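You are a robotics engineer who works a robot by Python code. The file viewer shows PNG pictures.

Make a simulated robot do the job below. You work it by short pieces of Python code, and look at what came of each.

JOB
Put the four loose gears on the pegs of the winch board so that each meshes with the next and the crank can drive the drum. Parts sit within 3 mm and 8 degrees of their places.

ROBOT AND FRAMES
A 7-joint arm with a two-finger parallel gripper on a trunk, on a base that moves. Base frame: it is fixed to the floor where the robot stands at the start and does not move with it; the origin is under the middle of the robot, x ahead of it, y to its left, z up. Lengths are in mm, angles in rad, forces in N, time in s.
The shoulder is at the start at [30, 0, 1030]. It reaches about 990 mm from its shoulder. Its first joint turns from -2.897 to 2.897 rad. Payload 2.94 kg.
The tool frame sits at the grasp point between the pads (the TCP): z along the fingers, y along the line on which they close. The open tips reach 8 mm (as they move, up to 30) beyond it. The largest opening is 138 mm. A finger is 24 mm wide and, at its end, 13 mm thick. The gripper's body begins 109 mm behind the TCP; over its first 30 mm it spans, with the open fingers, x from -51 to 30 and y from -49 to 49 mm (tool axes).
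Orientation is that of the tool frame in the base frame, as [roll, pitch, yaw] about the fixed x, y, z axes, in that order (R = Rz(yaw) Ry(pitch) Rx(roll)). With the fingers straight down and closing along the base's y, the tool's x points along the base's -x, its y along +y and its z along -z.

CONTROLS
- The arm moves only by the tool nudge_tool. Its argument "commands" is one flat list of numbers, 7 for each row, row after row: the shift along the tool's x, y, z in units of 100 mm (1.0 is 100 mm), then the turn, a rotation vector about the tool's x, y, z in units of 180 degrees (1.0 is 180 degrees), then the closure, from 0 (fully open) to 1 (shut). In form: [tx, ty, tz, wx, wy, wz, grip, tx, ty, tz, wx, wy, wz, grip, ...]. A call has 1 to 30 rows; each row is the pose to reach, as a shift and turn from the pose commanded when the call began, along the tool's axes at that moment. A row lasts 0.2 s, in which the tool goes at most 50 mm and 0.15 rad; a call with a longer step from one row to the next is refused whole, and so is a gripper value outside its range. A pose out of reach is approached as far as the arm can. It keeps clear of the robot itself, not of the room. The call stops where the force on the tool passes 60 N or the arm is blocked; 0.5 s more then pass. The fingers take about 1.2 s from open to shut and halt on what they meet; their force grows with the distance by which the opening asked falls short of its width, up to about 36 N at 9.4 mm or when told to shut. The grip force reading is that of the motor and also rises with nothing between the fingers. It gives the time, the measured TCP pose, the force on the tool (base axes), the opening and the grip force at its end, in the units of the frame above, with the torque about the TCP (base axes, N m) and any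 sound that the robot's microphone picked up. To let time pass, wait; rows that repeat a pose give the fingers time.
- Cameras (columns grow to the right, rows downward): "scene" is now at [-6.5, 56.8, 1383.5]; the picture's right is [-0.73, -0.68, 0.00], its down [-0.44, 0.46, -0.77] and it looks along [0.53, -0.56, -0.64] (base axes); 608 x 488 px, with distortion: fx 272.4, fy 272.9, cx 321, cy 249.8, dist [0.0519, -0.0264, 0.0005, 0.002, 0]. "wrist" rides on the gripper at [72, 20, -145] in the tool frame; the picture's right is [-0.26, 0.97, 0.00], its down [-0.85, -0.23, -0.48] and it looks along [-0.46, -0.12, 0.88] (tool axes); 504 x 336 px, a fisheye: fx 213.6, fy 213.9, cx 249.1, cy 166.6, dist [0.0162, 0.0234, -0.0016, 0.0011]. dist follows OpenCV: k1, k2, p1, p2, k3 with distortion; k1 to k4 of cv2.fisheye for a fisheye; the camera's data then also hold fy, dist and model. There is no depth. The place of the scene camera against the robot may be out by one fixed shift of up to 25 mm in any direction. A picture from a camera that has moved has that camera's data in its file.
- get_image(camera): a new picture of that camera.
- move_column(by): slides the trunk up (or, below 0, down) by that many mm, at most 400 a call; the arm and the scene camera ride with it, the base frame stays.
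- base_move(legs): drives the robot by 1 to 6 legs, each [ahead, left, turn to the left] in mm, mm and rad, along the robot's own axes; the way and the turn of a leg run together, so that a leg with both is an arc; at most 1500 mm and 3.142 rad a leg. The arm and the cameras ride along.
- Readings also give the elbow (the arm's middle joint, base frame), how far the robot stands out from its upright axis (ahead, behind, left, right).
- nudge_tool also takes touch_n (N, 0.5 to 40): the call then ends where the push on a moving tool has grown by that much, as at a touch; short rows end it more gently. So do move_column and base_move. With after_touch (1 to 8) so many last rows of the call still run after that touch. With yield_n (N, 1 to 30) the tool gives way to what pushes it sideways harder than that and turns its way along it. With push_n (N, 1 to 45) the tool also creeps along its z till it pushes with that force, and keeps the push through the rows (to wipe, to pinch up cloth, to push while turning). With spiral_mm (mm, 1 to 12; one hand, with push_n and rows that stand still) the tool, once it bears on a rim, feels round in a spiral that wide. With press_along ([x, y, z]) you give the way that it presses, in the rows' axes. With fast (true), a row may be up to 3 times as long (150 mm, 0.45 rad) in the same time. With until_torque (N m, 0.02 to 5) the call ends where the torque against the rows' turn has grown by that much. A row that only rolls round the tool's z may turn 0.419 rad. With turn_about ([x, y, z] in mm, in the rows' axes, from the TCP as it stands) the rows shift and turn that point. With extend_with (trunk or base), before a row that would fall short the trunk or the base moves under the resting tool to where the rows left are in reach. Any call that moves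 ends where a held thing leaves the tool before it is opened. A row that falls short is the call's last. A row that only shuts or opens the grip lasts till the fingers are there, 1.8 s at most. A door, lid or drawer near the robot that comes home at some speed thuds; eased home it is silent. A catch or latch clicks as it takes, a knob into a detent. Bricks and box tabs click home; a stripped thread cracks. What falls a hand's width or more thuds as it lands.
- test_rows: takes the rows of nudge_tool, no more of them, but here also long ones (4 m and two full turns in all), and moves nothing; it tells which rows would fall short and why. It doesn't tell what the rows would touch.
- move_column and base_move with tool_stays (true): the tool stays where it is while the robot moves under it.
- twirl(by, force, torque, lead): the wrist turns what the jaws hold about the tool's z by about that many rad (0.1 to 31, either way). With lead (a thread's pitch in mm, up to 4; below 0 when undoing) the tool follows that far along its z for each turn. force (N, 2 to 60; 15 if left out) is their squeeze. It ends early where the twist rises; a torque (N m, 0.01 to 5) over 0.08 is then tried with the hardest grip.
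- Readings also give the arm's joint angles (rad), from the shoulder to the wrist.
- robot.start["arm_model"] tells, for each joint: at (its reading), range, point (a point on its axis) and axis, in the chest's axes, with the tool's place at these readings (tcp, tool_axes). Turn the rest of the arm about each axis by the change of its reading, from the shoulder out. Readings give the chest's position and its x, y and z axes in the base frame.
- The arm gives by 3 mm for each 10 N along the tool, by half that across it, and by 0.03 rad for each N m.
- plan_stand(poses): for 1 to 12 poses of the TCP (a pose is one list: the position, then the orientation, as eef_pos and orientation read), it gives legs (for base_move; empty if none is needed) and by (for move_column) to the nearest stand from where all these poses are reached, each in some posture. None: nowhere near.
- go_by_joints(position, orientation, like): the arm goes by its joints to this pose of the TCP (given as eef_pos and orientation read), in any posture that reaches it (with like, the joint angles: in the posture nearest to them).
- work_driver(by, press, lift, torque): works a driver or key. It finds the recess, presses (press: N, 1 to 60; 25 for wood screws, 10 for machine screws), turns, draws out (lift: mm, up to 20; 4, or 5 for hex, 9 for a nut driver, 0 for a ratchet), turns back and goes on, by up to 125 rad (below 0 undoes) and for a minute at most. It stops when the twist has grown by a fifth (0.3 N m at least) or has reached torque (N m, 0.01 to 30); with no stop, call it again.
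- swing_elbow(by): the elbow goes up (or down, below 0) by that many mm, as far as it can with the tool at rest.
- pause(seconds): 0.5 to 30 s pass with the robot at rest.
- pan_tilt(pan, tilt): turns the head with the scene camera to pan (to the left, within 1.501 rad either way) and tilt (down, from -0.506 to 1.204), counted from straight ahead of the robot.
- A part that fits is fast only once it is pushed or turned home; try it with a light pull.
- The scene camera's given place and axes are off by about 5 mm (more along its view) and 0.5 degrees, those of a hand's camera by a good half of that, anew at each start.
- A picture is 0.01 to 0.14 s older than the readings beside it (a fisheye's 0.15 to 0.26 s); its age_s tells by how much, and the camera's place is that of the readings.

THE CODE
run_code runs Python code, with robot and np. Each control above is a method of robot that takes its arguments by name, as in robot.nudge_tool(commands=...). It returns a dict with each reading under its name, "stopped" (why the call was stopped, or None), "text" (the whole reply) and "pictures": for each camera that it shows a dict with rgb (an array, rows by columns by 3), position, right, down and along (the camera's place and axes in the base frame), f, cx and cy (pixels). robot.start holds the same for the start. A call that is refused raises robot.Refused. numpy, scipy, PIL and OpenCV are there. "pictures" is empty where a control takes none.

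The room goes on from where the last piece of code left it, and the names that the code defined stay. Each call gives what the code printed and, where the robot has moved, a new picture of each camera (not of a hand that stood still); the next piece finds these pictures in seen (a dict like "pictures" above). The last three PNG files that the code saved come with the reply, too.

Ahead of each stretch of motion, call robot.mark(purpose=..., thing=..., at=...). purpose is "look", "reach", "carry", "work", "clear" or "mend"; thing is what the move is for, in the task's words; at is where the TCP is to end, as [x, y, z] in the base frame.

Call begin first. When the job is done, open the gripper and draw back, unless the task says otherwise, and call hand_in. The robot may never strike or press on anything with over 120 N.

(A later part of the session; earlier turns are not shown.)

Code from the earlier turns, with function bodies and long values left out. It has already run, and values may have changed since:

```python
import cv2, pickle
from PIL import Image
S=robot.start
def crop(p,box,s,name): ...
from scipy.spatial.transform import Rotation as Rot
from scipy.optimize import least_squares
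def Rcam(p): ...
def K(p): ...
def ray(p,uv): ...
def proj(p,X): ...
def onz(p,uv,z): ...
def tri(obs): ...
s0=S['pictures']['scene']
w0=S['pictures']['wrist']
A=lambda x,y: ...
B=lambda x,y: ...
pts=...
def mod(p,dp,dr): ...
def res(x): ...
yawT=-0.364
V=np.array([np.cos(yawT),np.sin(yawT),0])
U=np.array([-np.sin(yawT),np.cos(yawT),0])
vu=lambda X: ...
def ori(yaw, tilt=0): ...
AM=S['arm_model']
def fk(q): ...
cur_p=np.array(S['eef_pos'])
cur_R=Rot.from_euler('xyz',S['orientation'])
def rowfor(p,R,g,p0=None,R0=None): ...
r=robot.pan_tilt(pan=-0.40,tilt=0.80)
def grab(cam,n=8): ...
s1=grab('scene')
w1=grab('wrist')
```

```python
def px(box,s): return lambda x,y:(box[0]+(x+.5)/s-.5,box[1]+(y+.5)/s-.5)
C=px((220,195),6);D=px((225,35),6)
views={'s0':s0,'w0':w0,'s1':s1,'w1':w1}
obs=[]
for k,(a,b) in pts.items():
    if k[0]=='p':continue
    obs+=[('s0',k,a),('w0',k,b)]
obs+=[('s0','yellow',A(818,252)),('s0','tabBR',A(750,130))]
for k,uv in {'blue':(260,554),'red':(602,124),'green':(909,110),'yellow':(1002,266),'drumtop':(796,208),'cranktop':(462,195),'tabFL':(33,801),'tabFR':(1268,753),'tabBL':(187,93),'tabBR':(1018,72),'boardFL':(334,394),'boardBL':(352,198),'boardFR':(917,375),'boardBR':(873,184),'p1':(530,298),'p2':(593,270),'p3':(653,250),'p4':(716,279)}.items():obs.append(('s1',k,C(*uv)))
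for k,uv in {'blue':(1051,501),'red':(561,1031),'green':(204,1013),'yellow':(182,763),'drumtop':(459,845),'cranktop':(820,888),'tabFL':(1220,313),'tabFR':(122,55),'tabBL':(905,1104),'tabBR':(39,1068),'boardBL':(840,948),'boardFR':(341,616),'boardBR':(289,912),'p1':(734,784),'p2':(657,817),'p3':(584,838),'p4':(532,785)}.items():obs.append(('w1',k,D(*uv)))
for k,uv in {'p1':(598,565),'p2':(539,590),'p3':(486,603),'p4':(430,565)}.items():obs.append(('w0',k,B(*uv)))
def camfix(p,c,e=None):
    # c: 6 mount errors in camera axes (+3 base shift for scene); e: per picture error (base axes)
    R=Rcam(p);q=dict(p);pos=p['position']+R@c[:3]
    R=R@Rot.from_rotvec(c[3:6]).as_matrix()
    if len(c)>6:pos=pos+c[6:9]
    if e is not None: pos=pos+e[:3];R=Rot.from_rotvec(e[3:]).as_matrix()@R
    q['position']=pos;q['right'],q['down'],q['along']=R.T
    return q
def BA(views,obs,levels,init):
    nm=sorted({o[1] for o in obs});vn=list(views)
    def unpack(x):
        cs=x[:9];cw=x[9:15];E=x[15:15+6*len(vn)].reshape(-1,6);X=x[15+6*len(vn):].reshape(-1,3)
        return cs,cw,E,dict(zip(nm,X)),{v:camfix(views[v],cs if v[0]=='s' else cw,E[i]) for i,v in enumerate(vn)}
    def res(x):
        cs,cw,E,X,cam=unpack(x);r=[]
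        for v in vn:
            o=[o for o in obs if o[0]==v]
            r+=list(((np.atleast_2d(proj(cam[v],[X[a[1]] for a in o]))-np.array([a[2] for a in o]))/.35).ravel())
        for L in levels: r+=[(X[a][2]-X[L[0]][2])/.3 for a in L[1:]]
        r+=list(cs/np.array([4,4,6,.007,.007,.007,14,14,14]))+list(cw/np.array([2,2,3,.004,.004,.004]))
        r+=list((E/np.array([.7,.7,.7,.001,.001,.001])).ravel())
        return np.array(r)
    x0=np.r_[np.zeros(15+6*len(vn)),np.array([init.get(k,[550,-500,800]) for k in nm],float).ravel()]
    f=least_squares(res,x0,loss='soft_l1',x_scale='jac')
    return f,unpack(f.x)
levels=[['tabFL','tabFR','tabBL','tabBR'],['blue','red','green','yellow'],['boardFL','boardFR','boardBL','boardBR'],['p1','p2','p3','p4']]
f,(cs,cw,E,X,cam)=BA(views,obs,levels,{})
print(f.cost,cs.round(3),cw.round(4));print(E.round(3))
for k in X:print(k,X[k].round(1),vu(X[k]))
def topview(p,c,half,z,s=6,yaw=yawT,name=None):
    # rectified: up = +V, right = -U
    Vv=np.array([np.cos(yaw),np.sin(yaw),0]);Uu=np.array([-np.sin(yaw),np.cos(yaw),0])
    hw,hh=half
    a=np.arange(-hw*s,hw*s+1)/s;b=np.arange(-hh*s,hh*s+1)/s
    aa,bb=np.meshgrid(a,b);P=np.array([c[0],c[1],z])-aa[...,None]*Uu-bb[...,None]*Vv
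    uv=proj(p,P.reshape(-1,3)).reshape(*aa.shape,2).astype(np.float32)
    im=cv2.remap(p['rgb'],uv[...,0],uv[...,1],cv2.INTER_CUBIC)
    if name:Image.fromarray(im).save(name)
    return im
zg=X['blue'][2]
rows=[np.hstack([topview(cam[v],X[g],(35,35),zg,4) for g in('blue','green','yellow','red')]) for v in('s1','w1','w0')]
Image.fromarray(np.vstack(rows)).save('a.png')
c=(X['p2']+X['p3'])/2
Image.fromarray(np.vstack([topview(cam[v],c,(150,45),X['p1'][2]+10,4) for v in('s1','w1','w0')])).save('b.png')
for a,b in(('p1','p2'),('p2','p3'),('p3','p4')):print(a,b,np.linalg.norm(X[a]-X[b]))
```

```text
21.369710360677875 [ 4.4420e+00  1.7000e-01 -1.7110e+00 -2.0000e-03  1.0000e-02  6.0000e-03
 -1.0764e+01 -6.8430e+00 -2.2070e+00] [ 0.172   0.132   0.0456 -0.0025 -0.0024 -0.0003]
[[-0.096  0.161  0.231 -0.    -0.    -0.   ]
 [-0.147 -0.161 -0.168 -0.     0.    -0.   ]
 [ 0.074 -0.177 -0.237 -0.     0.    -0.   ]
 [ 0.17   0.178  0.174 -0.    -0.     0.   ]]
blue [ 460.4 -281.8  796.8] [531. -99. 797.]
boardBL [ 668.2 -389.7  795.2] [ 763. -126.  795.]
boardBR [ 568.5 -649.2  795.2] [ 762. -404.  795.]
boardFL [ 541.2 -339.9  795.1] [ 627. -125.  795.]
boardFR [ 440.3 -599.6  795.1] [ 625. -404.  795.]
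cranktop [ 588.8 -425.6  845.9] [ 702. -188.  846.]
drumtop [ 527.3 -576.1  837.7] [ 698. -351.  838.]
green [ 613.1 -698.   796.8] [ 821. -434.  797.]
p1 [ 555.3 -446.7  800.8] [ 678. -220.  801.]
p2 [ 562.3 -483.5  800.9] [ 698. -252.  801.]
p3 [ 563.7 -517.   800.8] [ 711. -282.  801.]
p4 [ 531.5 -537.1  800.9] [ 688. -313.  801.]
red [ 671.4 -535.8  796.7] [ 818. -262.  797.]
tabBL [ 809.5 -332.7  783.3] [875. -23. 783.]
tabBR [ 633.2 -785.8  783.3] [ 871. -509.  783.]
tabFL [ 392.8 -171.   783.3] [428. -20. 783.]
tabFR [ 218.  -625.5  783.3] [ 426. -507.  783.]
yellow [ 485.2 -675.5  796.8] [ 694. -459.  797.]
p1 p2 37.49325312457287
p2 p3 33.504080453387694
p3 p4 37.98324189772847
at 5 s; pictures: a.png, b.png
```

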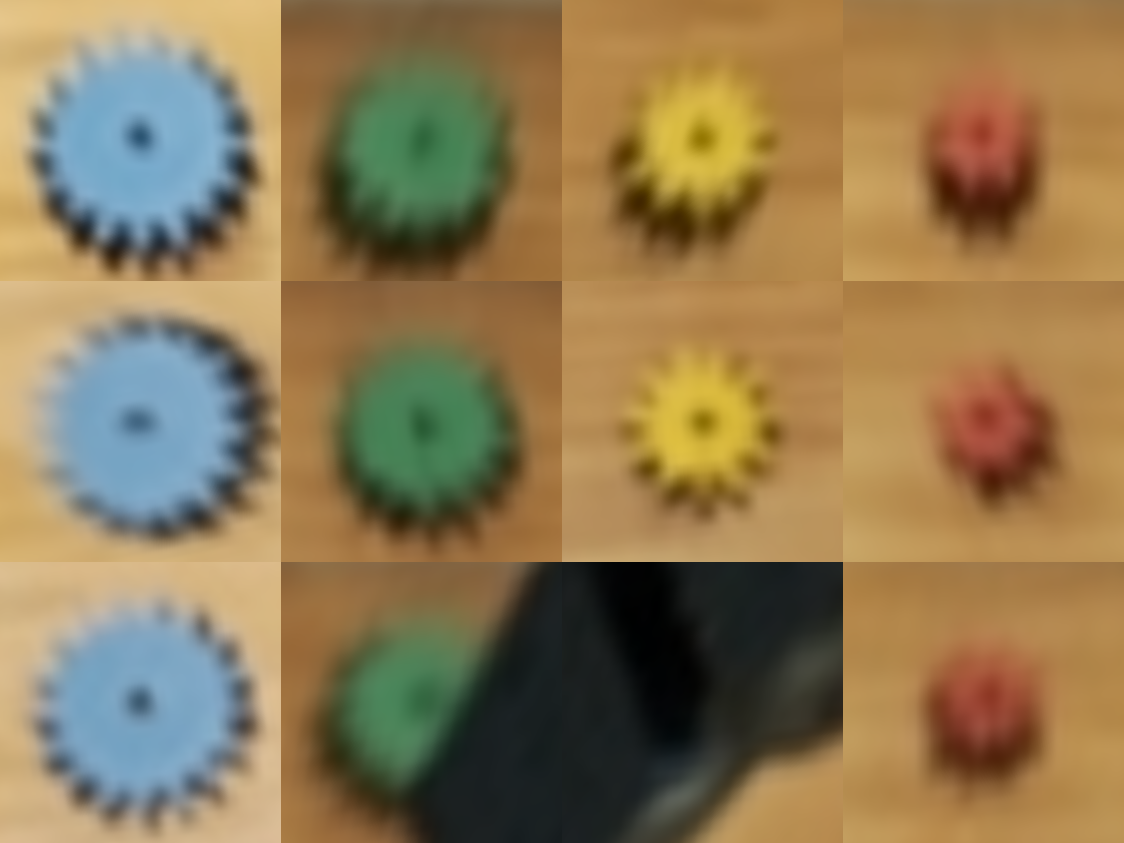

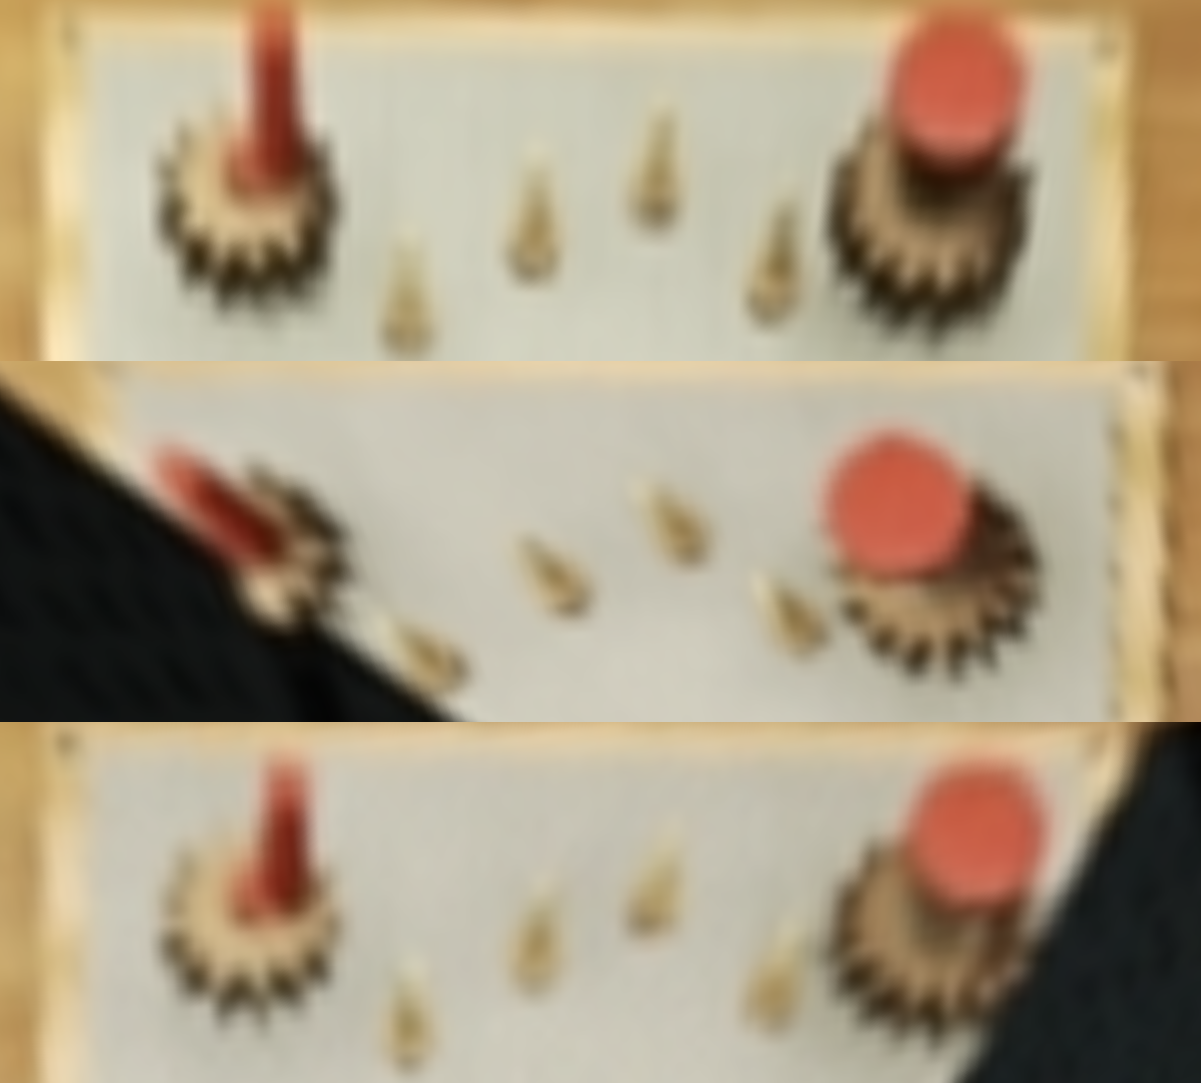

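```python
from scipy.spatial.transform import Slerp
from scipy.interpolate import PchipInterpolator
last=r
def pose(r=None):
    r=last if r is None else r
    return np.array(r['eef_pos'],float),Rot.from_euler('xyz',r['orientation'])
def heading(R): 
    x=-R.as_matrix()[:,0];return np.arctan2(x[1],x[0])
grip=0.0
def plan(wps,R1,g1=None,vmax=42,wmax=0.13,minrows=2,rot_end=1.0,rot_start=0.0,g_end=1.0):
    p0,R0=pose();g1=grip if g1 is None else g1
    P=np.array([p0]+[np.array(w,float) for w in wps]);d=np.r_[0,np.cumsum(np.maximum(np.linalg.norm(np.diff(P,axis=0),axis=1),1e-3))]
    cur=PchipInterpolator(d/d[-1],P);rv=(R0.inv()*R1).as_rotvec()
    for n in range(minrows,31):
        t=np.arange(n+1)/n;s_=0.35*t+0.65*(3*t**2-2*t**3)
        Q=cur(s_);a=np.clip((s_-rot_start)/(rot_end-rot_start),0,1)
        if np.linalg.norm(np.diff(Q,axis=0),axis=1).max()<=vmax and np.diff(a).max()*np.linalg.norm(rv)<=wmax:break
    rows=[]
    for i in range(1,n+1):
        rows+=list(R0.inv().apply(Q[i]-p0)/100)+list(rv*a[i]/np.pi)+[float(grip+(g1-grip)*min(1,s_[i]/g_end))]
    return [float(x) for x in rows]
def send(rows,**kw):
    global last,grip
    last=robot.nudge_tool(commands=rows,**kw);grip=rows[-1]
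    print({k:last[k] for k in('time','eef_pos','orientation','ft_force','ft_torque','gripper_width','finger_force','stopped')},'heading',round(np.degrees(heading(pose()[1])-yawT),2))
    extra=[l for l in last['text'].split('\n') if not l.startswith(('time','eef_pos','orientation','ft_','gripper_w','finger_f','joint a','elbow','trunk','robot x','stands','chest','head pan'))]
    if extra:print(extra)
    return last
def hd(deg): return ori(yawT+np.radians(deg))
tgt=np.r_[X['yellow'][:2],868]
rows=plan([tgt+[-25,5,70],tgt],hd(100),0.56)
print(len(rows)//7,robot.test_rows(commands=rows)['text'])
robot.mark(purpose="reach",thing="yellow gear",at=[float(a) for a in tgt])
send(rows);print(last['text'])
```

```text
15 every row is in reach
{'time': 8.6, 'eef_pos': [486.5, -675.4, 866.6], 'orientation': [-3.14, -0.002, -1.758], 'ft_force': [0.4, -0.5, -0.6], 'ft_torque': [-0.02, -0.04, 0.01], 'gripper_width': 60.9, 'finger_force': 0.1, 'stopped': None} heading 100.13
["joints allow a turn about the tool's z of: [4.712, -1.571]"]
time: 8.6
eef_pos: [486.5, -675.4, 866.6]
orientation: [-3.14, -0.002, -1.758]
ft_force: [0.4, -0.5, -0.6]
ft_torque: [-0.02, -0.04, 0.01]
gripper_width: 60.9
finger_force: 0.1
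joint angles: [-1.754, -1.143, -1.765, 1.485, -1.126, 1.429, -1.367]
elbow: [136.7, -651.2, 1172.4]
joints allow a turn about the tool's z of: [4.712, -1.571]
trunk travel left (down, up): [-250.0, 204.0]
robot x, y, heading: [14.2, -329.7, -0.004]
stands out: [526.0, 283.0, 283.0, 434.0]
chest position: [13.9, -331.7, 1029.1]
chest axes: [[1.0, -0.0047, 0.0001], [0.0047, 1.0, 0.0], [-0.0001, 0.0, 1.0]]
head pan, tilt: [-0.4, 0.798]
at 9 s; pictures: scene, wrist
```

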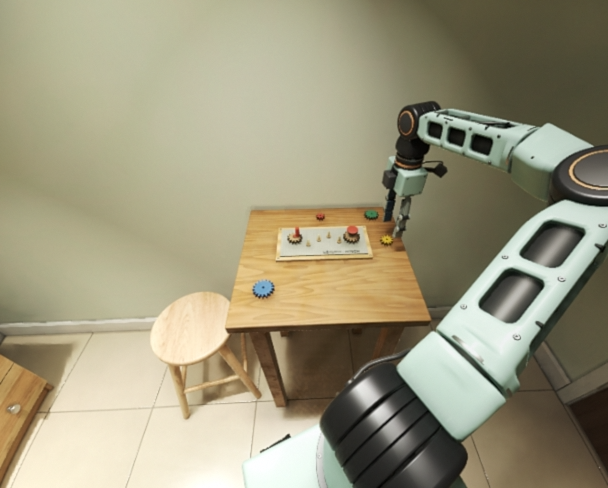

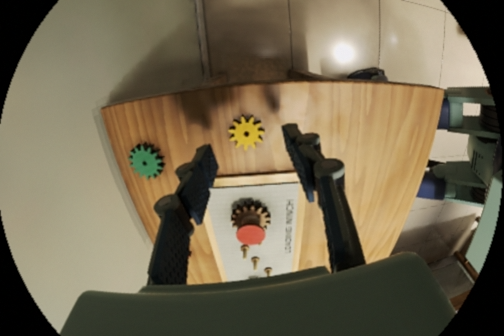

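```python
w2=grab('wrist');w2['tcp']=pose();s2=grab('scene')
crop(w2,(170,100,330,220),8,'a.png');crop(w2,(200,180,310,290),10,'b.png');crop(w2,(90,90,190,200),9,'c.png')
p,R=pose();print(R.inv().apply(w2['position']-p),R.inv().apply(Rcam(w2).T))
print(R.inv().apply(w2['position']-p)-Rot.from_euler('xyz',S['orientation']).inv().apply(w0['position']-np.array(S['eef_pos'])))
```

```text
[  73.92226851   20.42544584 -145.58516195] [[-2.59710732e-01  9.65707911e-01 -2.57456404e-04]
 [-8.48011961e-01 -2.28233289e-01 -4.78434091e-01]
 [-4.62060595e-01 -1.24126641e-01  8.78076439e-01]]
[ 1.3654385   1.03676607 -0.18834109]
at 9 s; pictures: a.png, b.png, c.png
```

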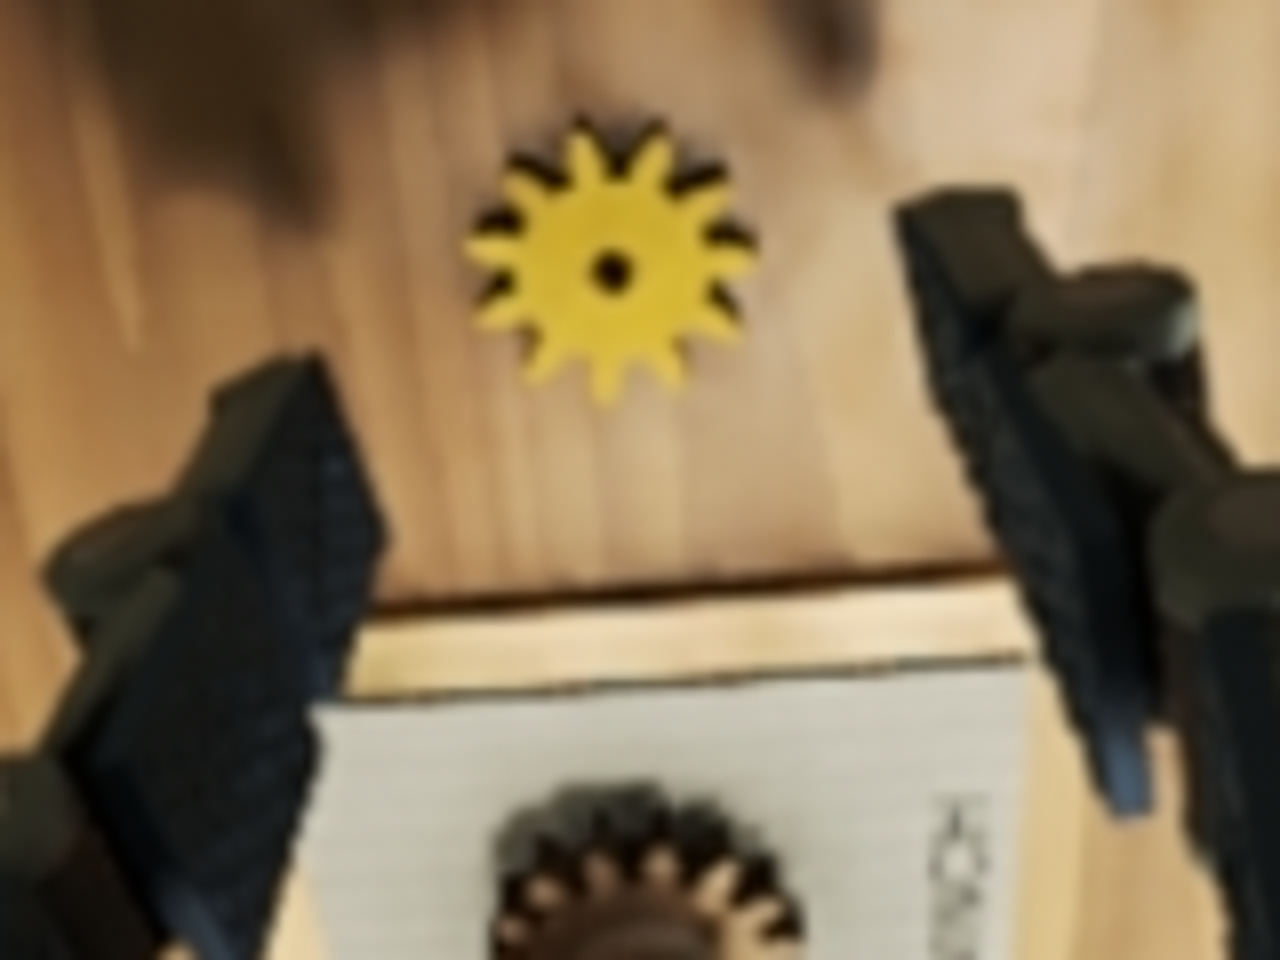

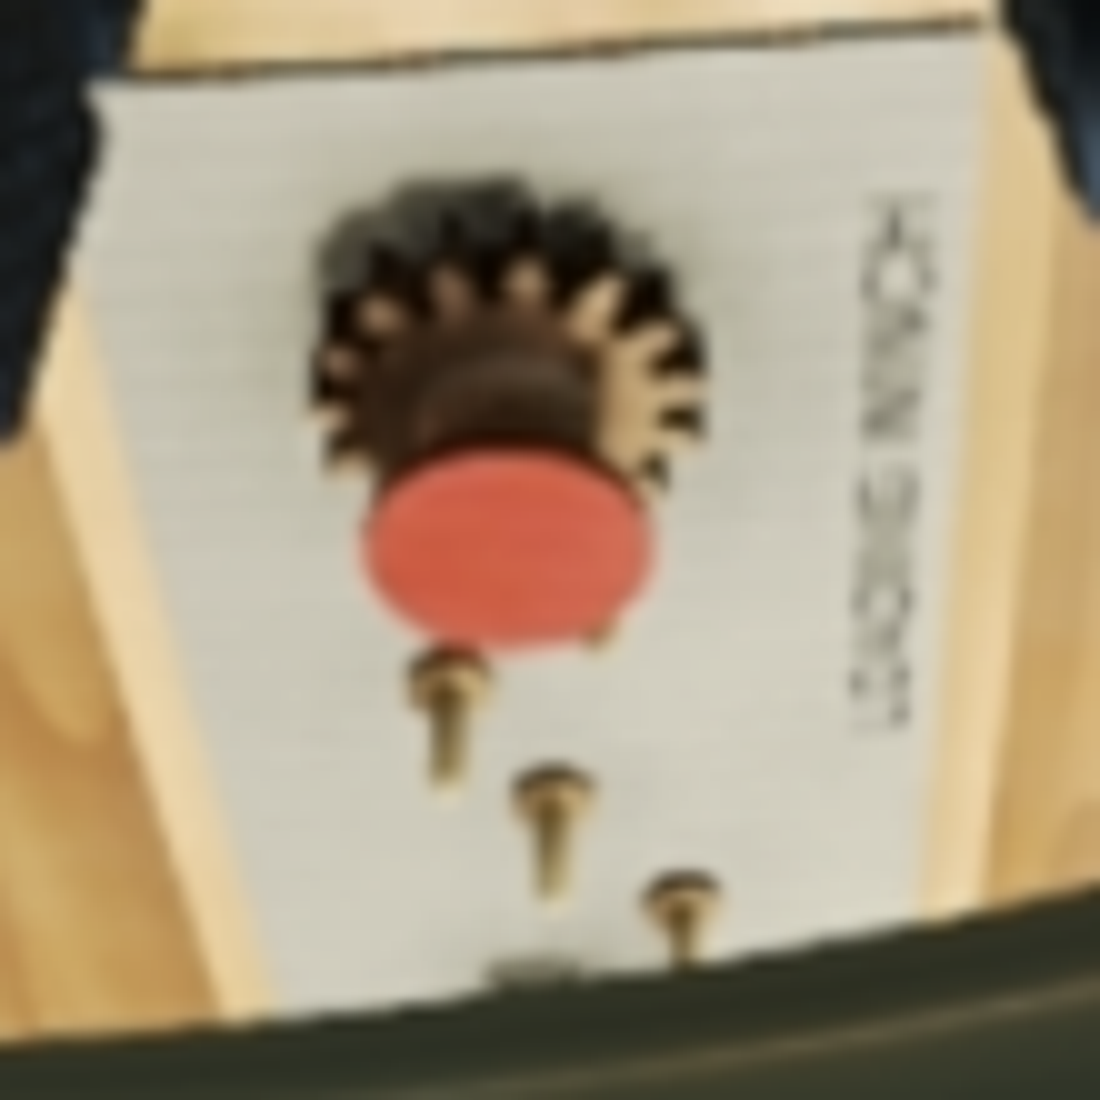

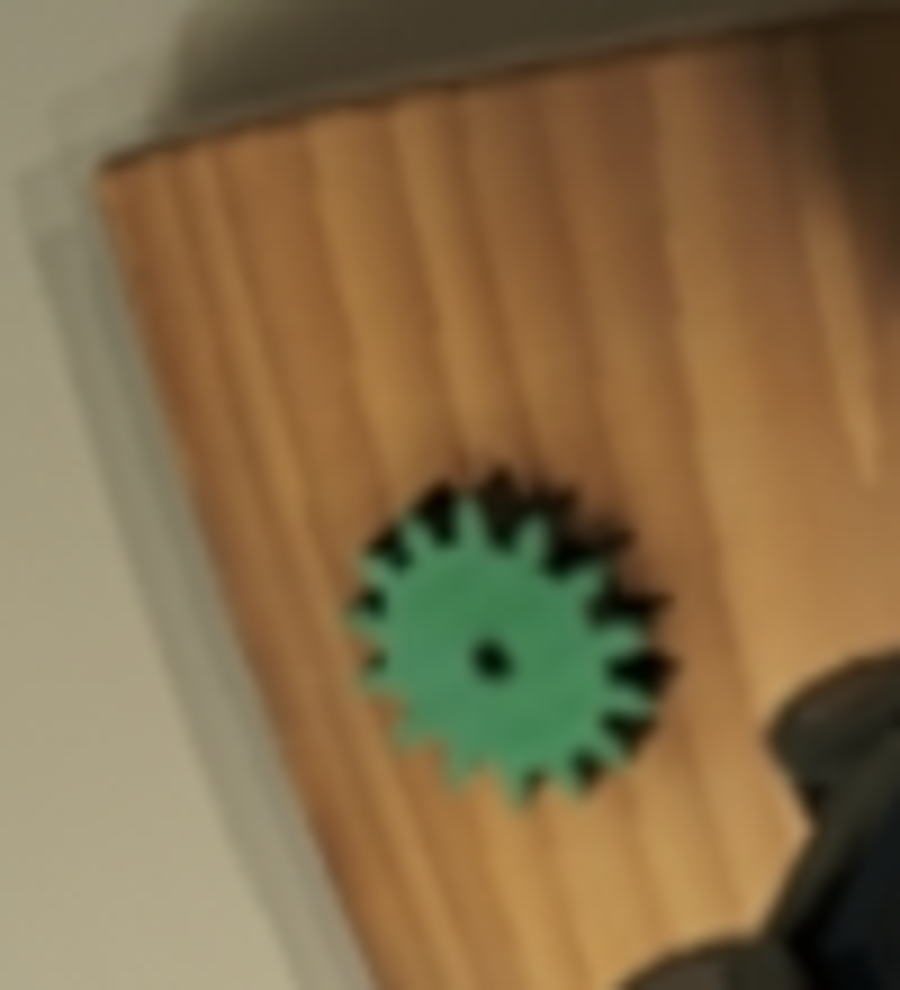

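```python
a2=px((170,100),8);b2=px((200,180),10);c2=px((90,90),9)
views['w2']=w2
obs+=[('w2','yellow',a2(612,272)),('w2','green',c2(490,661)),('w2','tabBR',c2(97,175)),('w2','drumtop',b2(509,550))]
obs+=[('w2','c3',b2(450,684)),('w2','c2',b2(553,797)),('w2','c1',b2(682,902))]
obs=[(v,{'c3':'p3','c2':'p2','c1':'p1'}.get(k,k),uv) for v,k,uv in obs]
f,(cs,cw,E,X,cam)=BA(views,obs,levels,X)
print(f.cost,cs.round(3),cw.round(4));print(E.round(3))
for k in X:print(k,X[k].round(1),vu(X[k]))
for v,k,uv in obs:
    e=proj(cam[v],X[k])-uv
    if np.abs(e).max()>.5:print(v,k,e.round(2))
# camera in tool frame
Rtc=np.array([[-0.2597,0.9657,0],[-0.8480,-0.2282,-0.4784],[-0.4621,-0.1241,0.8781]]).T
def toolcam(p):
    q=dict(p);q['position']=np.array([72.,20,-145]);q['right'],q['down'],q['along']=Rtc.T
    return camfix(q,cw)
def ony(p,uv,y):
    d=ray(p,uv);return p['position']+d*(y-p['position'][1])/d[1]
tc=toolcam(w2)
print('L near',ony(tc,a2(318,352),-30.45),'L far',ony(tc,a2(390,535),-30.45),'R near',ony(tc,a2(893,207),30.45))
print(tri([(tc,a2(318,352)),(tc,a2(390,535))])[1] if 0 else '')
for uv in (a2(318,352),a2(390,535),a2(893,207)):
    d=ray(tc,uv);print([ (tc['position']+d*(z+145)/d[2]).round(1) for z in (20,24,28)])
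zg=X['blue'][2]
Image.fromarray(np.hstack([topview(cam['w2'],X[g],(32,32),z,8) for g,z in(('yellow',zg),('green',zg),('drumtop',X['p1'][2]+12))])).save('a.png')
```

```text
24.863020660761492 [ 5.262e+00 -2.200e-02 -1.585e+00 -2.000e-03  9.000e-03  6.000e-03
 -7.822e+00 -4.777e+00 -2.160e+00] [ 2.5487e+00  1.5131e+00  1.5080e+00 -4.7000e-03 -9.0000e-04 -3.0000e-04]
[[-0.126  0.17   0.218  0.    -0.    -0.   ]
 [-0.094 -0.279  0.056 -0.     0.    -0.   ]
 [ 0.108 -0.182 -0.225 -0.     0.    -0.   ]
 [ 0.313  0.23   0.253  0.    -0.001  0.   ]
 [-0.181  0.052 -0.316 -0.     0.     0.   ]]
blue [ 463.8 -279.8  797.6] [533. -96. 798.]
boardBL [ 671.9 -387.4  796. ] [ 766. -123.  796.]
boardBR [ 572.  -646.8  795.9] [ 765. -401.  796.]
boardFL [ 544.6 -337.7  795.9] [ 629. -122.  796.]
boardFR [ 443.8 -597.3  795.9] [ 627. -400.  796.]
cranktop [ 592.3 -423.4  846.6] [ 704. -185.  847.]
drumtop [ 530.5 -573.8  838.4] [ 700. -347.  838.]
green [ 616.5 -695.8  797.5] [ 824. -431.  798.]
p1 [ 559.4 -444.3  801.3] [ 681. -216.  801.]
p2 [ 566.4 -481.5  801.3] [ 701. -248.  801.]
p3 [ 568.  -514.8  801.3] [ 714. -279.  801.]
p4 [ 535.2 -534.9  801.3] [ 691. -309.  801.]
red [ 675.1 -533.5  797.5] [ 821. -258.  798.]
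tabBL [ 813.7 -330.3  783.9] [878. -19. 784.]
tabBR [ 637.5 -783.3  783.9] [ 875. -505.  784.]
tabFL [ 396.3 -169.1  783.9] [431. -17. 784.]
tabFR [ 221.9 -623.2  783.9] [ 429. -503.  784.]
yellow [ 488.1 -672.9  797.6] [ 696. -455.  798.]
s0 tabFR [1.08 0.36]
s1 cranktop [0.12 0.93]
s1 tabFR [-0.34 -0.52]
s1 boardFL [ 0.01 -0.58]
w1 cranktop [0.16 0.51]
L near [  9.48579797 -30.45        26.99824327] L far [-14.84783675 -30.45        28.1451072 ] R near [ 25.77730681  30.45       -19.89646845]

[array([ 11.7, -28.5,  20.6]), array([ 10.3, -29.7,  24.6]), array([  8.9, -30.9,  28.6])]
[array([-11.2, -28.2,  20.6]), array([-13.1, -29.4,  24.6]), array([-15.1, -30.6,  28.6])]
[array([11.6, 33.2, 20.6]), array([10.2, 33.5, 24.6]), array([ 8.8, 33.8, 28.6])]
at 9 s; pictures: a.png
```

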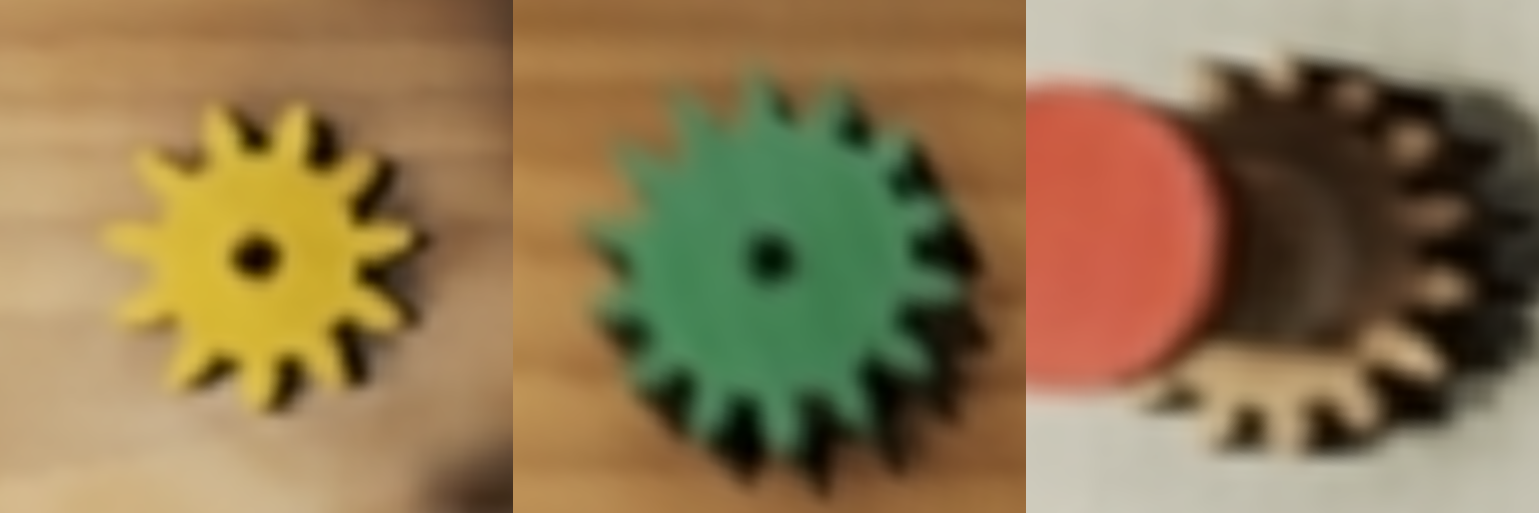

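```python
def tiles(lst,name,s=14,h=18):
    ims=[]
    for p,(u,v) in lst:
        im=Image.fromarray(p['rgb']).crop((u-h,v-h,u+h,v+h)).resize((2*h*s,2*h*s),Image.BICUBIC)
        a=(255*(np.array(im)/255.)**.6).astype(np.uint8);ims.append(a)
    Image.fromarray(np.hstack(ims)).save(name)
tiles([(w1,(166,178)),(w1,(340,134)),(w0,(340,134))],'a.png')
tiles([(w2,(210,156)),(w2,(288,136))],'b.png')
for n_,p_,rr in(('w0',w0,S),('w1',w1,r),('w2',w2,last)):
    p,R=pose(rr);t,Rf,_=fk(rr['joint angles']);Rc=np.array(rr['chest axes']).T
    print(n_,R.inv().apply(p_['position']-p).round(2),R.inv().apply(p_['position']-(Rc@t+rr['chest position'])).round(2))
```

```text
w0 [  72.56   19.39 -145.4 ] [  73.51   19.8  -145.82]
w1 [  72.64   16.82 -144.  ] [  73.14   17.11 -144.43]
w2 [  73.92   20.43 -145.59] [  73.13   19.29 -145.78]
at 9 s; pictures: a.png, b.png
```

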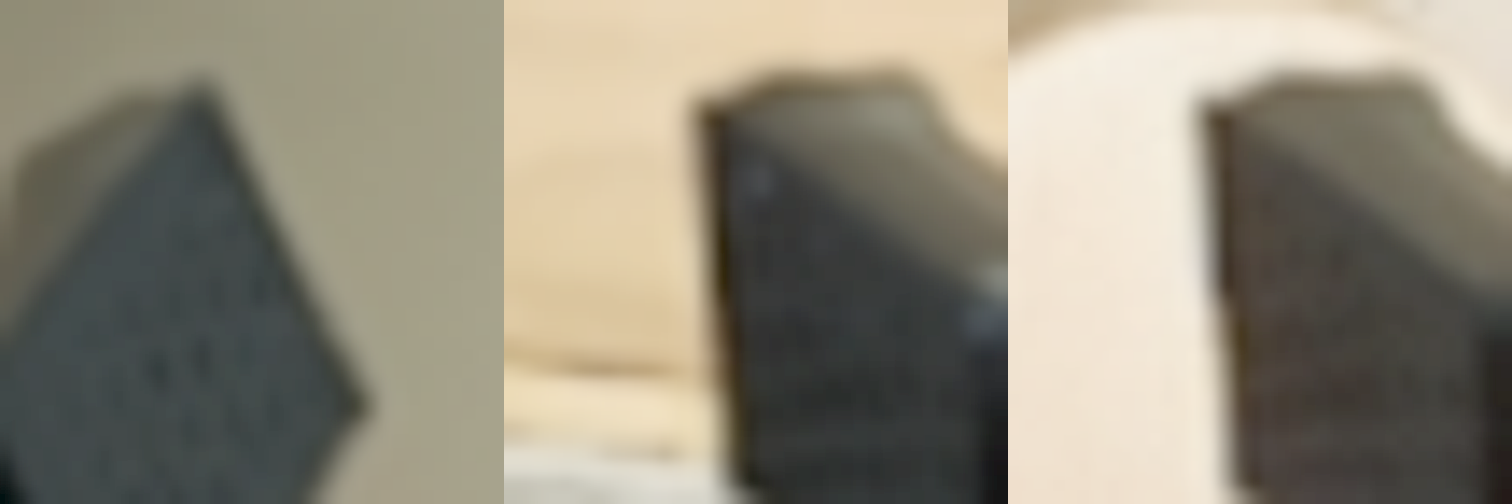

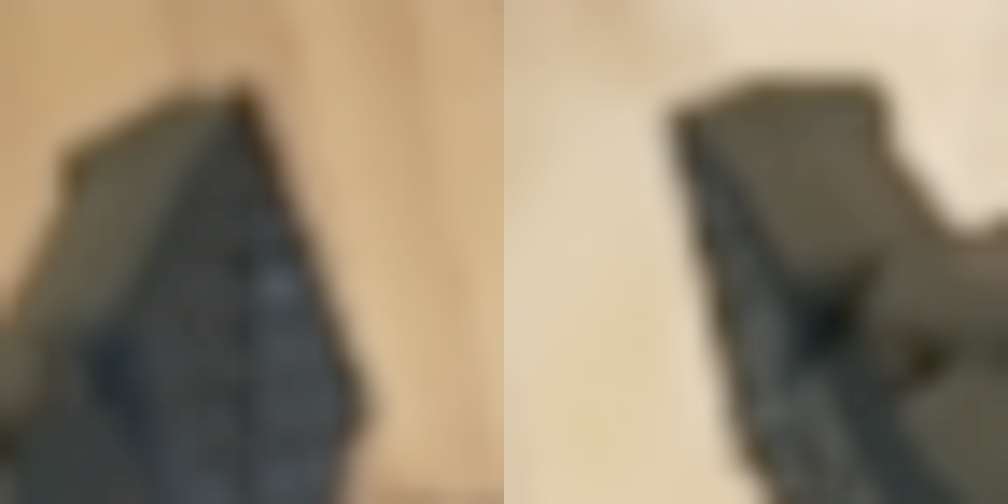

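```python
print(robot.get_image(camera='wrist')['text'])
T=lambda c,i,x,y:(c[0]-18+(x-504*i+.5)/14-.5,c[1]-18+(y+.5)/14-.5)
fobs=[(137.9,'o',[12,-1],T((166,178),0,205,70)),(137.9,'o',[-12,-1],T((166,178),0,378,410)),(137.9,'o',[12,1],T((340,134),1,688,98)),
      (60.9,'h',[12,-1],T((210,156),0,248,72)),(60.9,'h',[-12,-1],T((210,156),0,378,412)),(60.9,'h',[12,1],T((288,136),1,665,108))]
def attach(p,rr):
    q=dict(p);P,R=pose(rr);t,Rf,_=fk(rr['joint angles']);Pf=np.array(rr['chest axes']).T@t+rr['chest position']
    q['rep']=p.get('rep',p['position']);q['tcp']=(P,R);q['fk']=Pf
    q['position']=P+R.apply([72,20,-145.]);q['right'],q['down'],q['along']=(R.as_matrix()@Rtc).T
    return q
viewsA=dict(views);viewsA['w0']=attach(w0,S);viewsA['w1']=attach(w1,r);viewsA['w2']=attach(w2,last)
def BA(views,obs,levels,init,fobs=fobs):
    nm=sorted({o[1] for o in obs});vn=list(views);zn=sorted({o[1] for o in fobs});nz=len(zn)
    ob={v:[o for o in obs if o[0]==v] for v in vn};uvs={v:np.array([a[2] for a in ob[v]]) for v in vn}
    q=dict(w0);q['position']=np.array([72.,20,-145]);q['right'],q['down'],q['along']=Rtc.T
    def unpack(x):
        cs=x[:9];cw=x[9:15];Z=dict(zip(zn,x[15:15+nz]));x=x[15+nz:];E=x[:6*len(vn)].reshape(-1,6);X=x[6*len(vn):].reshape(-1,3)
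        return cs,cw,Z,E,dict(zip(nm,X)),{v:camfix(views[v],cs if v[0]=='s' else cw,E[i]) for i,v in enumerate(vn)}
    def res(x):
        cs,cw,Z,E,X,cam=unpack(x);r=[]
        for v in vn:
            sg=.45 if v[0]=='s' else .3
            r+=list(((np.atleast_2d(proj(cam[v],[X[a[1]] for a in ob[v]]))-uvs[v])/sg).ravel())
        for L in levels: r+=[(X[a][2]-X[L[0]][2])/.2 for a in L[1:]]
        r+=list(cs/np.array([4,4,6,.007,.007,.007,14,14,14]))+list(cw/np.array([2,2,3,.005,.005,.005]))
        r+=list((E/np.array([.7,.7,.7,.001,.001,.001])).ravel())
        tcam=camfix(q,cw)
        r+=list(((proj(tcam,[[o[2][0],o[2][1]*o[0]/2,Z[o[1]]] for o in fobs])-np.array([o[3] for o in fobs]))/.5).ravel())
        r.append((Z['o']-8)/1.)
        return np.array(r)
    x0=np.r_[np.zeros(15),np.ones(nz)*15,np.zeros(6*len(vn)),np.array([init.get(k,[550,-500,800]) for k in nm],float).ravel()]
    f=least_squares(res,x0,loss='soft_l1',x_scale='jac')
    return f,unpack(f.x)
for vv in (views,viewsA):
    f,(cs,cw,Z,E,X,cam)=BA(vv,obs,levels,X)
    print(f.cost,cs.round(3),cw.round(4),Z,f.fun[-13:].round(1));print(E[:,:3].round(2))
    for k in ('yellow','green','p4','tabFL','boardFL'):print(k,X[k].round(1))
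```

```text
taken
27.654872553703285 [ 5.949e+00 -1.000e-02 -2.140e-01 -2.000e-03  6.000e-03  4.000e-03
 -8.365e+00 -7.181e+00 -8.215e+00] [-1.1570e-01 -1.3421e+00  8.3300e+00 -5.2000e-03  1.6000e-03 -3.5000e-03] {'h': np.float64(27.646691530838467), 'o': np.float64(7.499464133720091)} [ 0.1  0.3 -0.9 -0.6 -0.4 -0.2  0.7  0.5  0.1  0.2 -0.5 -0.3 -0.5]
[[-0.16  0.12  0.12]
 [-0.09 -0.15  0.16]
 [ 0.14 -0.14 -0.14]
 [ 1.27  0.64  0.16]
 [-0.73 -0.34 -0.33]]
yellow [ 489.7 -673.7  790.9]
green [ 617.8 -696.1  790.9]
p4 [ 536.2 -535.9  794.6]
tabFL [ 396.1 -170.8  777.3]
boardFL [ 544.9 -338.8  789.5]
26.180666365059935 [ 5.396e+00 -1.830e-01  3.570e-01 -1.000e-03  5.000e-03  4.000e-03
 -8.001e+00 -6.611e+00 -8.741e+00] [ 2.8100e-01 -1.2251e+00  8.4520e+00 -4.3000e-03 -6.0000e-04 -4.3000e-03] {'h': np.float64(27.68436397179681), 'o': np.float64(7.510801172398927)} [ 0.1  0.2 -0.9 -0.6 -0.3 -0.1  0.7  0.5  0.1  0.2 -0.5 -0.3 -0.5]
[[-0.17  0.1   0.1 ]
 [-0.03  0.28  0.14]
 [ 0.15 -0.11 -0.12]
 [ 0.93 -0.06 -0.32]
 [-0.76 -0.19  0.17]]
yellow [ 490.5 -672.1  791.5]
green [ 618.3 -694.3  791.5]
p4 [ 536.9 -534.4  794.8]
tabFL [ 396.7 -170.1  777.9]
boardFL [ 545.3 -337.6  790.1]
at 9 s; pictures: none, as the robot has not moved
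```

```python
from scipy.ndimage import gaussian_filter
from scipy.optimize import minimize
views=viewsA
M=3.0;NT={'crank':13,'blue':17,'red':8,'green':14,'yellow':11,'drum':15}
shape=[0.7,1.9,2.4,3.0,3.75]  # half widths tip, pitch, root; addendum, dedendum
def gearpoly(N,c,ph,sh=None,m=None):
    sh=shape if sh is None else sh;m=M if m is None else m
    r=m*N/2;P=[]
    for k in range(N):
        a=yawT+ph+2*np.pi*k/N;e=np.array([np.cos(a),np.sin(a)]);n=np.array([-e[1],e[0]])
        for rr,w_ in((r-sh[4],-sh[2]),(r,-sh[1]),(r+sh[3],-sh[0]),(r+sh[3],sh[0]),(r,sh[1]),(r-sh[4],sh[2])):
            P.append(np.array(c[:2])+e*np.sqrt(rr**2-w_**2)+n*w_)
    return np.array(P)
SS=8
def fitgear(p,N,c,z,ph=None,th=13,free_z=False,free_sh=False,mask=None,hole=3.0,fix_c=False,rin=0,verbose=True,blur=0.75):
    ro=M*N/2+3
    t=np.linspace(0,2*np.pi,40,endpoint=False);circ=np.c_[np.cos(t),np.sin(t)]
    uv=proj(p,np.c_[c[:2]+circ*(ro+3),np.full(40,z)]);lo=np.floor(uv.min(0)-3).astype(int);hi=np.ceil(uv.max(0)+4).astype(int)
    lo=np.maximum(lo,0);hi=np.minimum(hi,p['rgb'].shape[1::-1])
    img=(p['rgbf'] if 'rgbf' in p else p['rgb'].astype(float))[lo[1]:hi[1],lo[0]:hi[0]];H,W=img.shape[:2]
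    yy,xx=np.mgrid[:H,:W];UV=np.c_[xx.ravel()+lo[0],yy.ravel()+lo[1]];Pw=onz(p,UV,z);rr=np.linalg.norm(Pw[:,:2]-c[:2],axis=1)
    ok=(rr<ro+2.5)&(rr>=rin)
    if mask is not None: ok&=mask(Pw,UV)
    def fill(im,P,zz,val=1):
        q=(proj(p,np.c_[P,np.full(len(P),zz)])-lo+.5)*SS-.5
        cv2.fillPoly(im,[np.round(q*16).astype(np.int32)],255*val,cv2.LINE_AA,4)
    ds=lambda im:gaussian_filter(cv2.resize(im.astype(np.float32)/255,(W,H),interpolation=cv2.INTER_AREA),blur).ravel()
    gx=(xx.ravel()-W/2)/W;gy=(yy.ravel()-H/2)/H;Y=img.reshape(-1,3)
    def model(cc,zz,ph,sh,hr):
        P=gearpoly(N,cc,ph,sh);top=np.zeros((H*SS,W*SS),np.uint8);al=top.copy()
        fill(top,P,zz);al[:]=top
        for d in np.linspace(0,th,11)[1:]:fill(al,P,zz-d)
        fill(top,cc[:2]+circ*hr,zz,0)
        a=ds(top);b=ds(al);bg=1-b
        A_=np.c_[a,a*gx,a*gy,b-a,bg,bg*gx,bg*gy,bg*gx*gy,bg*gx**2,bg*gy**2]
        co=np.linalg.lstsq(A_[ok],Y[ok],rcond=None)[0];return A_@co
    def un(x): return (c[:2] if fix_c else x[:2]),(x[3] if free_z else z),x[2]/ro,(list(x[4:9]) if free_sh else shape),(x[9] if free_sh else hole)
    def rs(x): return (model(*un(x))-Y)[ok].ravel()
    if ph is None:
        cand=np.arange(8)/8*2*np.pi/N;ph=cand[np.argmin([np.sum(rs(np.r_[c[:2],a*ro,z,shape,hole])**2) for a in cand])]
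    x=np.r_[c[:2],ph*ro,z,shape,hole];idx=([] if fix_c else [0,1])+[2]+([3] if free_z else [])+([4,5,6,7,8,9] if free_sh else [])
    for it in range(10):
        r0=rs(x);wt=1/np.sqrt(1+(r0/20)**2);J=[]
        for i in idx:
            h=1.0 if i==3 else .15;d=np.zeros(10);d[i]=h;J.append((rs(x+d)-rs(x-d))/(2*h))
        J=np.array(J).T;st=np.linalg.lstsq(J*wt[:,None],-r0*wt,rcond=None)[0];x[idx]+=np.clip(st,-2,2)
        if np.abs(st).max()<.015:break
    cc,zz,ph,sh,hr=un(x);mo=model(cc,zz,ph,sh,hr);mo[~ok]=Y[~ok]*.5
    pit=2*np.pi/N;ph=(ph+pit/2)%pit-pit/2
    vis=cv2.resize(np.clip(np.hstack([img,mo.reshape(H,W,3)]),0,255).astype(np.uint8),None,fx=8,fy=8,interpolation=cv2.INTER_CUBIC)
    if verbose:print('N',N,'c',np.round(cc,2),'z',round(zz,2),'phase',round(np.degrees(ph),2),'rms',round(rs(x).std(),1),*([np.round(sh,2),round(hr,2)] if free_sh else []))
    return dict(c=np.r_[cc,zz],ph=ph,vis=vis,sh=sh,hr=hr)
def stack(ims,name):
    W=max(i.shape[1] for i in ims);Image.fromarray(np.vstack([np.pad(i,((0,4),(0,W-i.shape[1]),(0,0))) for i in ims])).save(name)
zg=X['yellow'][2]
fy=fitgear(cam['w2'],11,X['yellow'],zg,free_sh=True)
fg=fitgear(cam['w2'],14,X['green'],zg,free_sh=True)
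for th in(10,12,14,16):fitgear(cam['w2'],14,X['green'],zg,ph=fg['ph'],th=th)
stack([fy['vis'],fg['vis']],'a.png')
for v in('w0','w1','s1'):
    for g in('blue','red','green','yellow'):
        if v=='w0' and g in('green','yellow'):continue
        print(v,g,end=' ');fitgear(cam[v],NT[g],X[g],zg)
```

```text
N 11 c [ 490.49 -672.11] z 791.51 phase -16.31 rms 9.4 [0.7  1.86 2.33 2.48 3.74] 2.83
N 14 c [ 617.9 -694.3] z 791.51 phase 3.6 rms 6.9 [0.92 1.87 2.52 2.54 3.79] 2.91
N 14 c [ 617.86 -694.31] z 791.51 phase 3.68 rms 7.2
N 14 c [ 617.9  -694.29] z 791.51 phase 3.62 rms 7.1
N 14 c [ 617.94 -694.29] z 791.51 phase 3.59 rms 7.3
N 14 c [ 617.92 -694.29] z 791.51 phase 3.58 rms 7.9
w0 blue N 17 c [ 464.33 -280.34] z 791.51 phase -9.58 rms 6.7
w0 red N 8 c [ 676.51 -534.55] z 791.51 phase -14.74 rms 3.9
w1 blue N 17 c [ 463.81 -279.75] z 791.51 phase -9.55 rms 6.5
w1 red N 8 c [ 677.66 -533.03] z 791.51 phase -16.53 rms 3.9
w1 green N 14 c [ 618.06 -694.83] z 791.51 phase 3.32 rms 5.0
w1 yellow N 11 c [ 490.56 -672.18] z 791.51 phase -16.03 rms 7.5
s1 blue N 17 c [ 465.15 -280.11] z 791.51 phase -9.78 rms 8.6
s1 red N 8 c [ 678.36 -533.11] z 791.51 phase -15.12 rms 4.4
s1 green N 14 c [ 617.89 -694.02] z 791.51 phase 3.49 rms 4.9
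s1 yellow N 11 c [ 491.38 -672.  ] z 791.51 phase -15.6 rms 8.2
at 9 s; pictures: a.png
```

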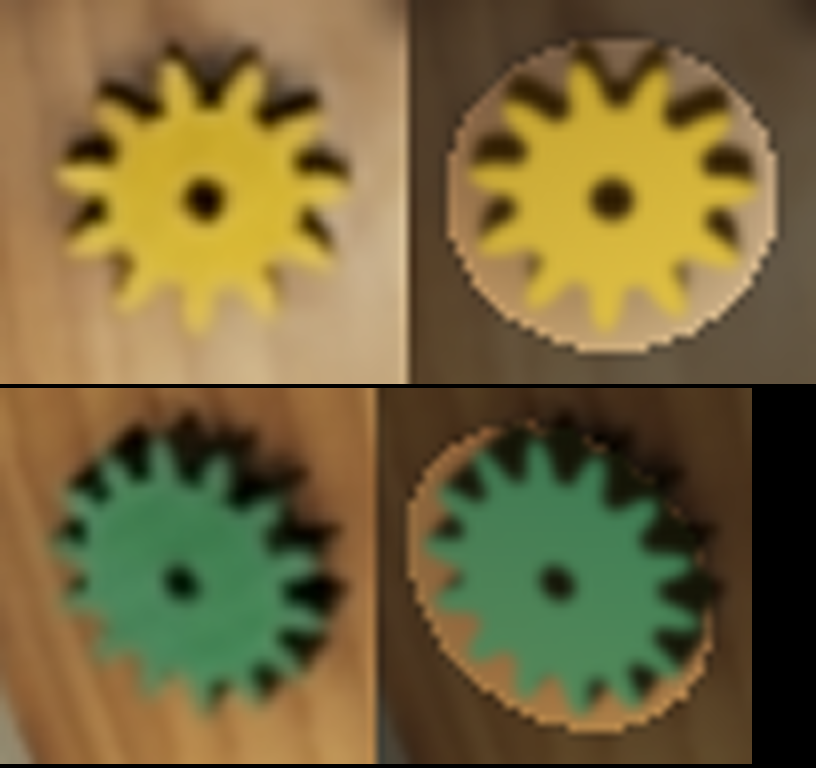

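```python
shape=[0.75,1.87,2.42,2.5,3.75]
def occl(p,cyls):
    # mask of pixels whose ray does not hit the given upright cylinders (c, r, z0, z1)
    def m(Pw,UV):
        ok=np.ones(len(UV),bool)
        for c,r_,z0,z1 in cyls:
            for z in np.linspace(z0,z1,12): ok&=np.linalg.norm(onz(p,UV,z)[:,:2]-np.array(c[:2]),axis=1)>r_
        return ok
    return m
zt=X['p1'][2]+11.5
ims=[]
for v in('w2','w1','s1','w0'):
    mk=occl(cam[v],[(X['drumtop'],19.5,X['drumtop'][2]-5,X['drumtop'][2])])
    for N in (15,):
        print(v,end=' ');f_=fitgear(cam[v],N,X['drumtop'],zt,th=12,mask=mk,rin=17,hole=.1);ims.append(f_['vis'])
stack(ims,'a.png');ims=[]
c0=X['cranktop']+7*U-3*V
for v in('s1','w0','s0'):
    mk=occl(cam[v],[(X['cranktop'],8,zt,X['cranktop'][2])])
    for N in (12,13,14):
        print(v,end=' ');f_=fitgear(cam[v],N,c0,zt,th=12,mask=mk,rin=12,hole=.1)
        if N==13:ims.append(f_['vis'])
stack(ims,'b.png')
for k in('p1','p2','p3','p4','drumtop','cranktop'):print(k,X[k].round(1))
```

```text
w2 N 15 c [ 533.42 -571.25] z 806.28 phase -5.11 rms 15.6
w1 N 15 c [ 534.06 -572.76] z 806.28 phase -4.92 rms 8.6
s1 N 15 c [ 533.78 -573.83] z 806.28 phase -7.46 rms 13.3
w0 N 15 c [ 534.33 -574.3 ] z 806.28 phase -3.2 rms 10.6
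s1 N 12 c [ 595.83 -415.69] z 806.28 phase 1.58 rms 11.3
s1 N 13 c [ 595.78 -414.23] z 806.28 phase -1.11 rms 17.0
s1 N 14 c [ 595.01 -413.76] z 806.28 phase -3.38 rms 20.0
w0 N 12 c [ 595.9  -414.43] z 806.28 phase 8.02 rms 10.3
w0 N 13 c [ 596.21 -414.68] z 806.28 phase -9.7 rms 11.5
w0 N 14 c [ 594.28 -412.8 ] z 806.28 phase -12.56 rms 16.0
s0 N 12 c [ 596.5  -414.31] z 806.28 phase 5.15 rms 10.7
s0 N 13 c [ 596.58 -412.35] z 806.28 phase -2.85 rms 12.6
s0 N 14 c [ 593.96 -410.05] z 806.28 phase 5.56 rms 17.9
p1 [ 560.6 -444.   794.8]
p2 [ 567.8 -481.2  794.8]
p3 [ 569.6 -514.3  794.8]
p4 [ 536.9 -534.4  794.8]
drumtop [ 532.3 -573.2  831.8]
cranktop [ 592.6 -422.8  840.5]
at 9 s; pictures: a.png, b.png
```

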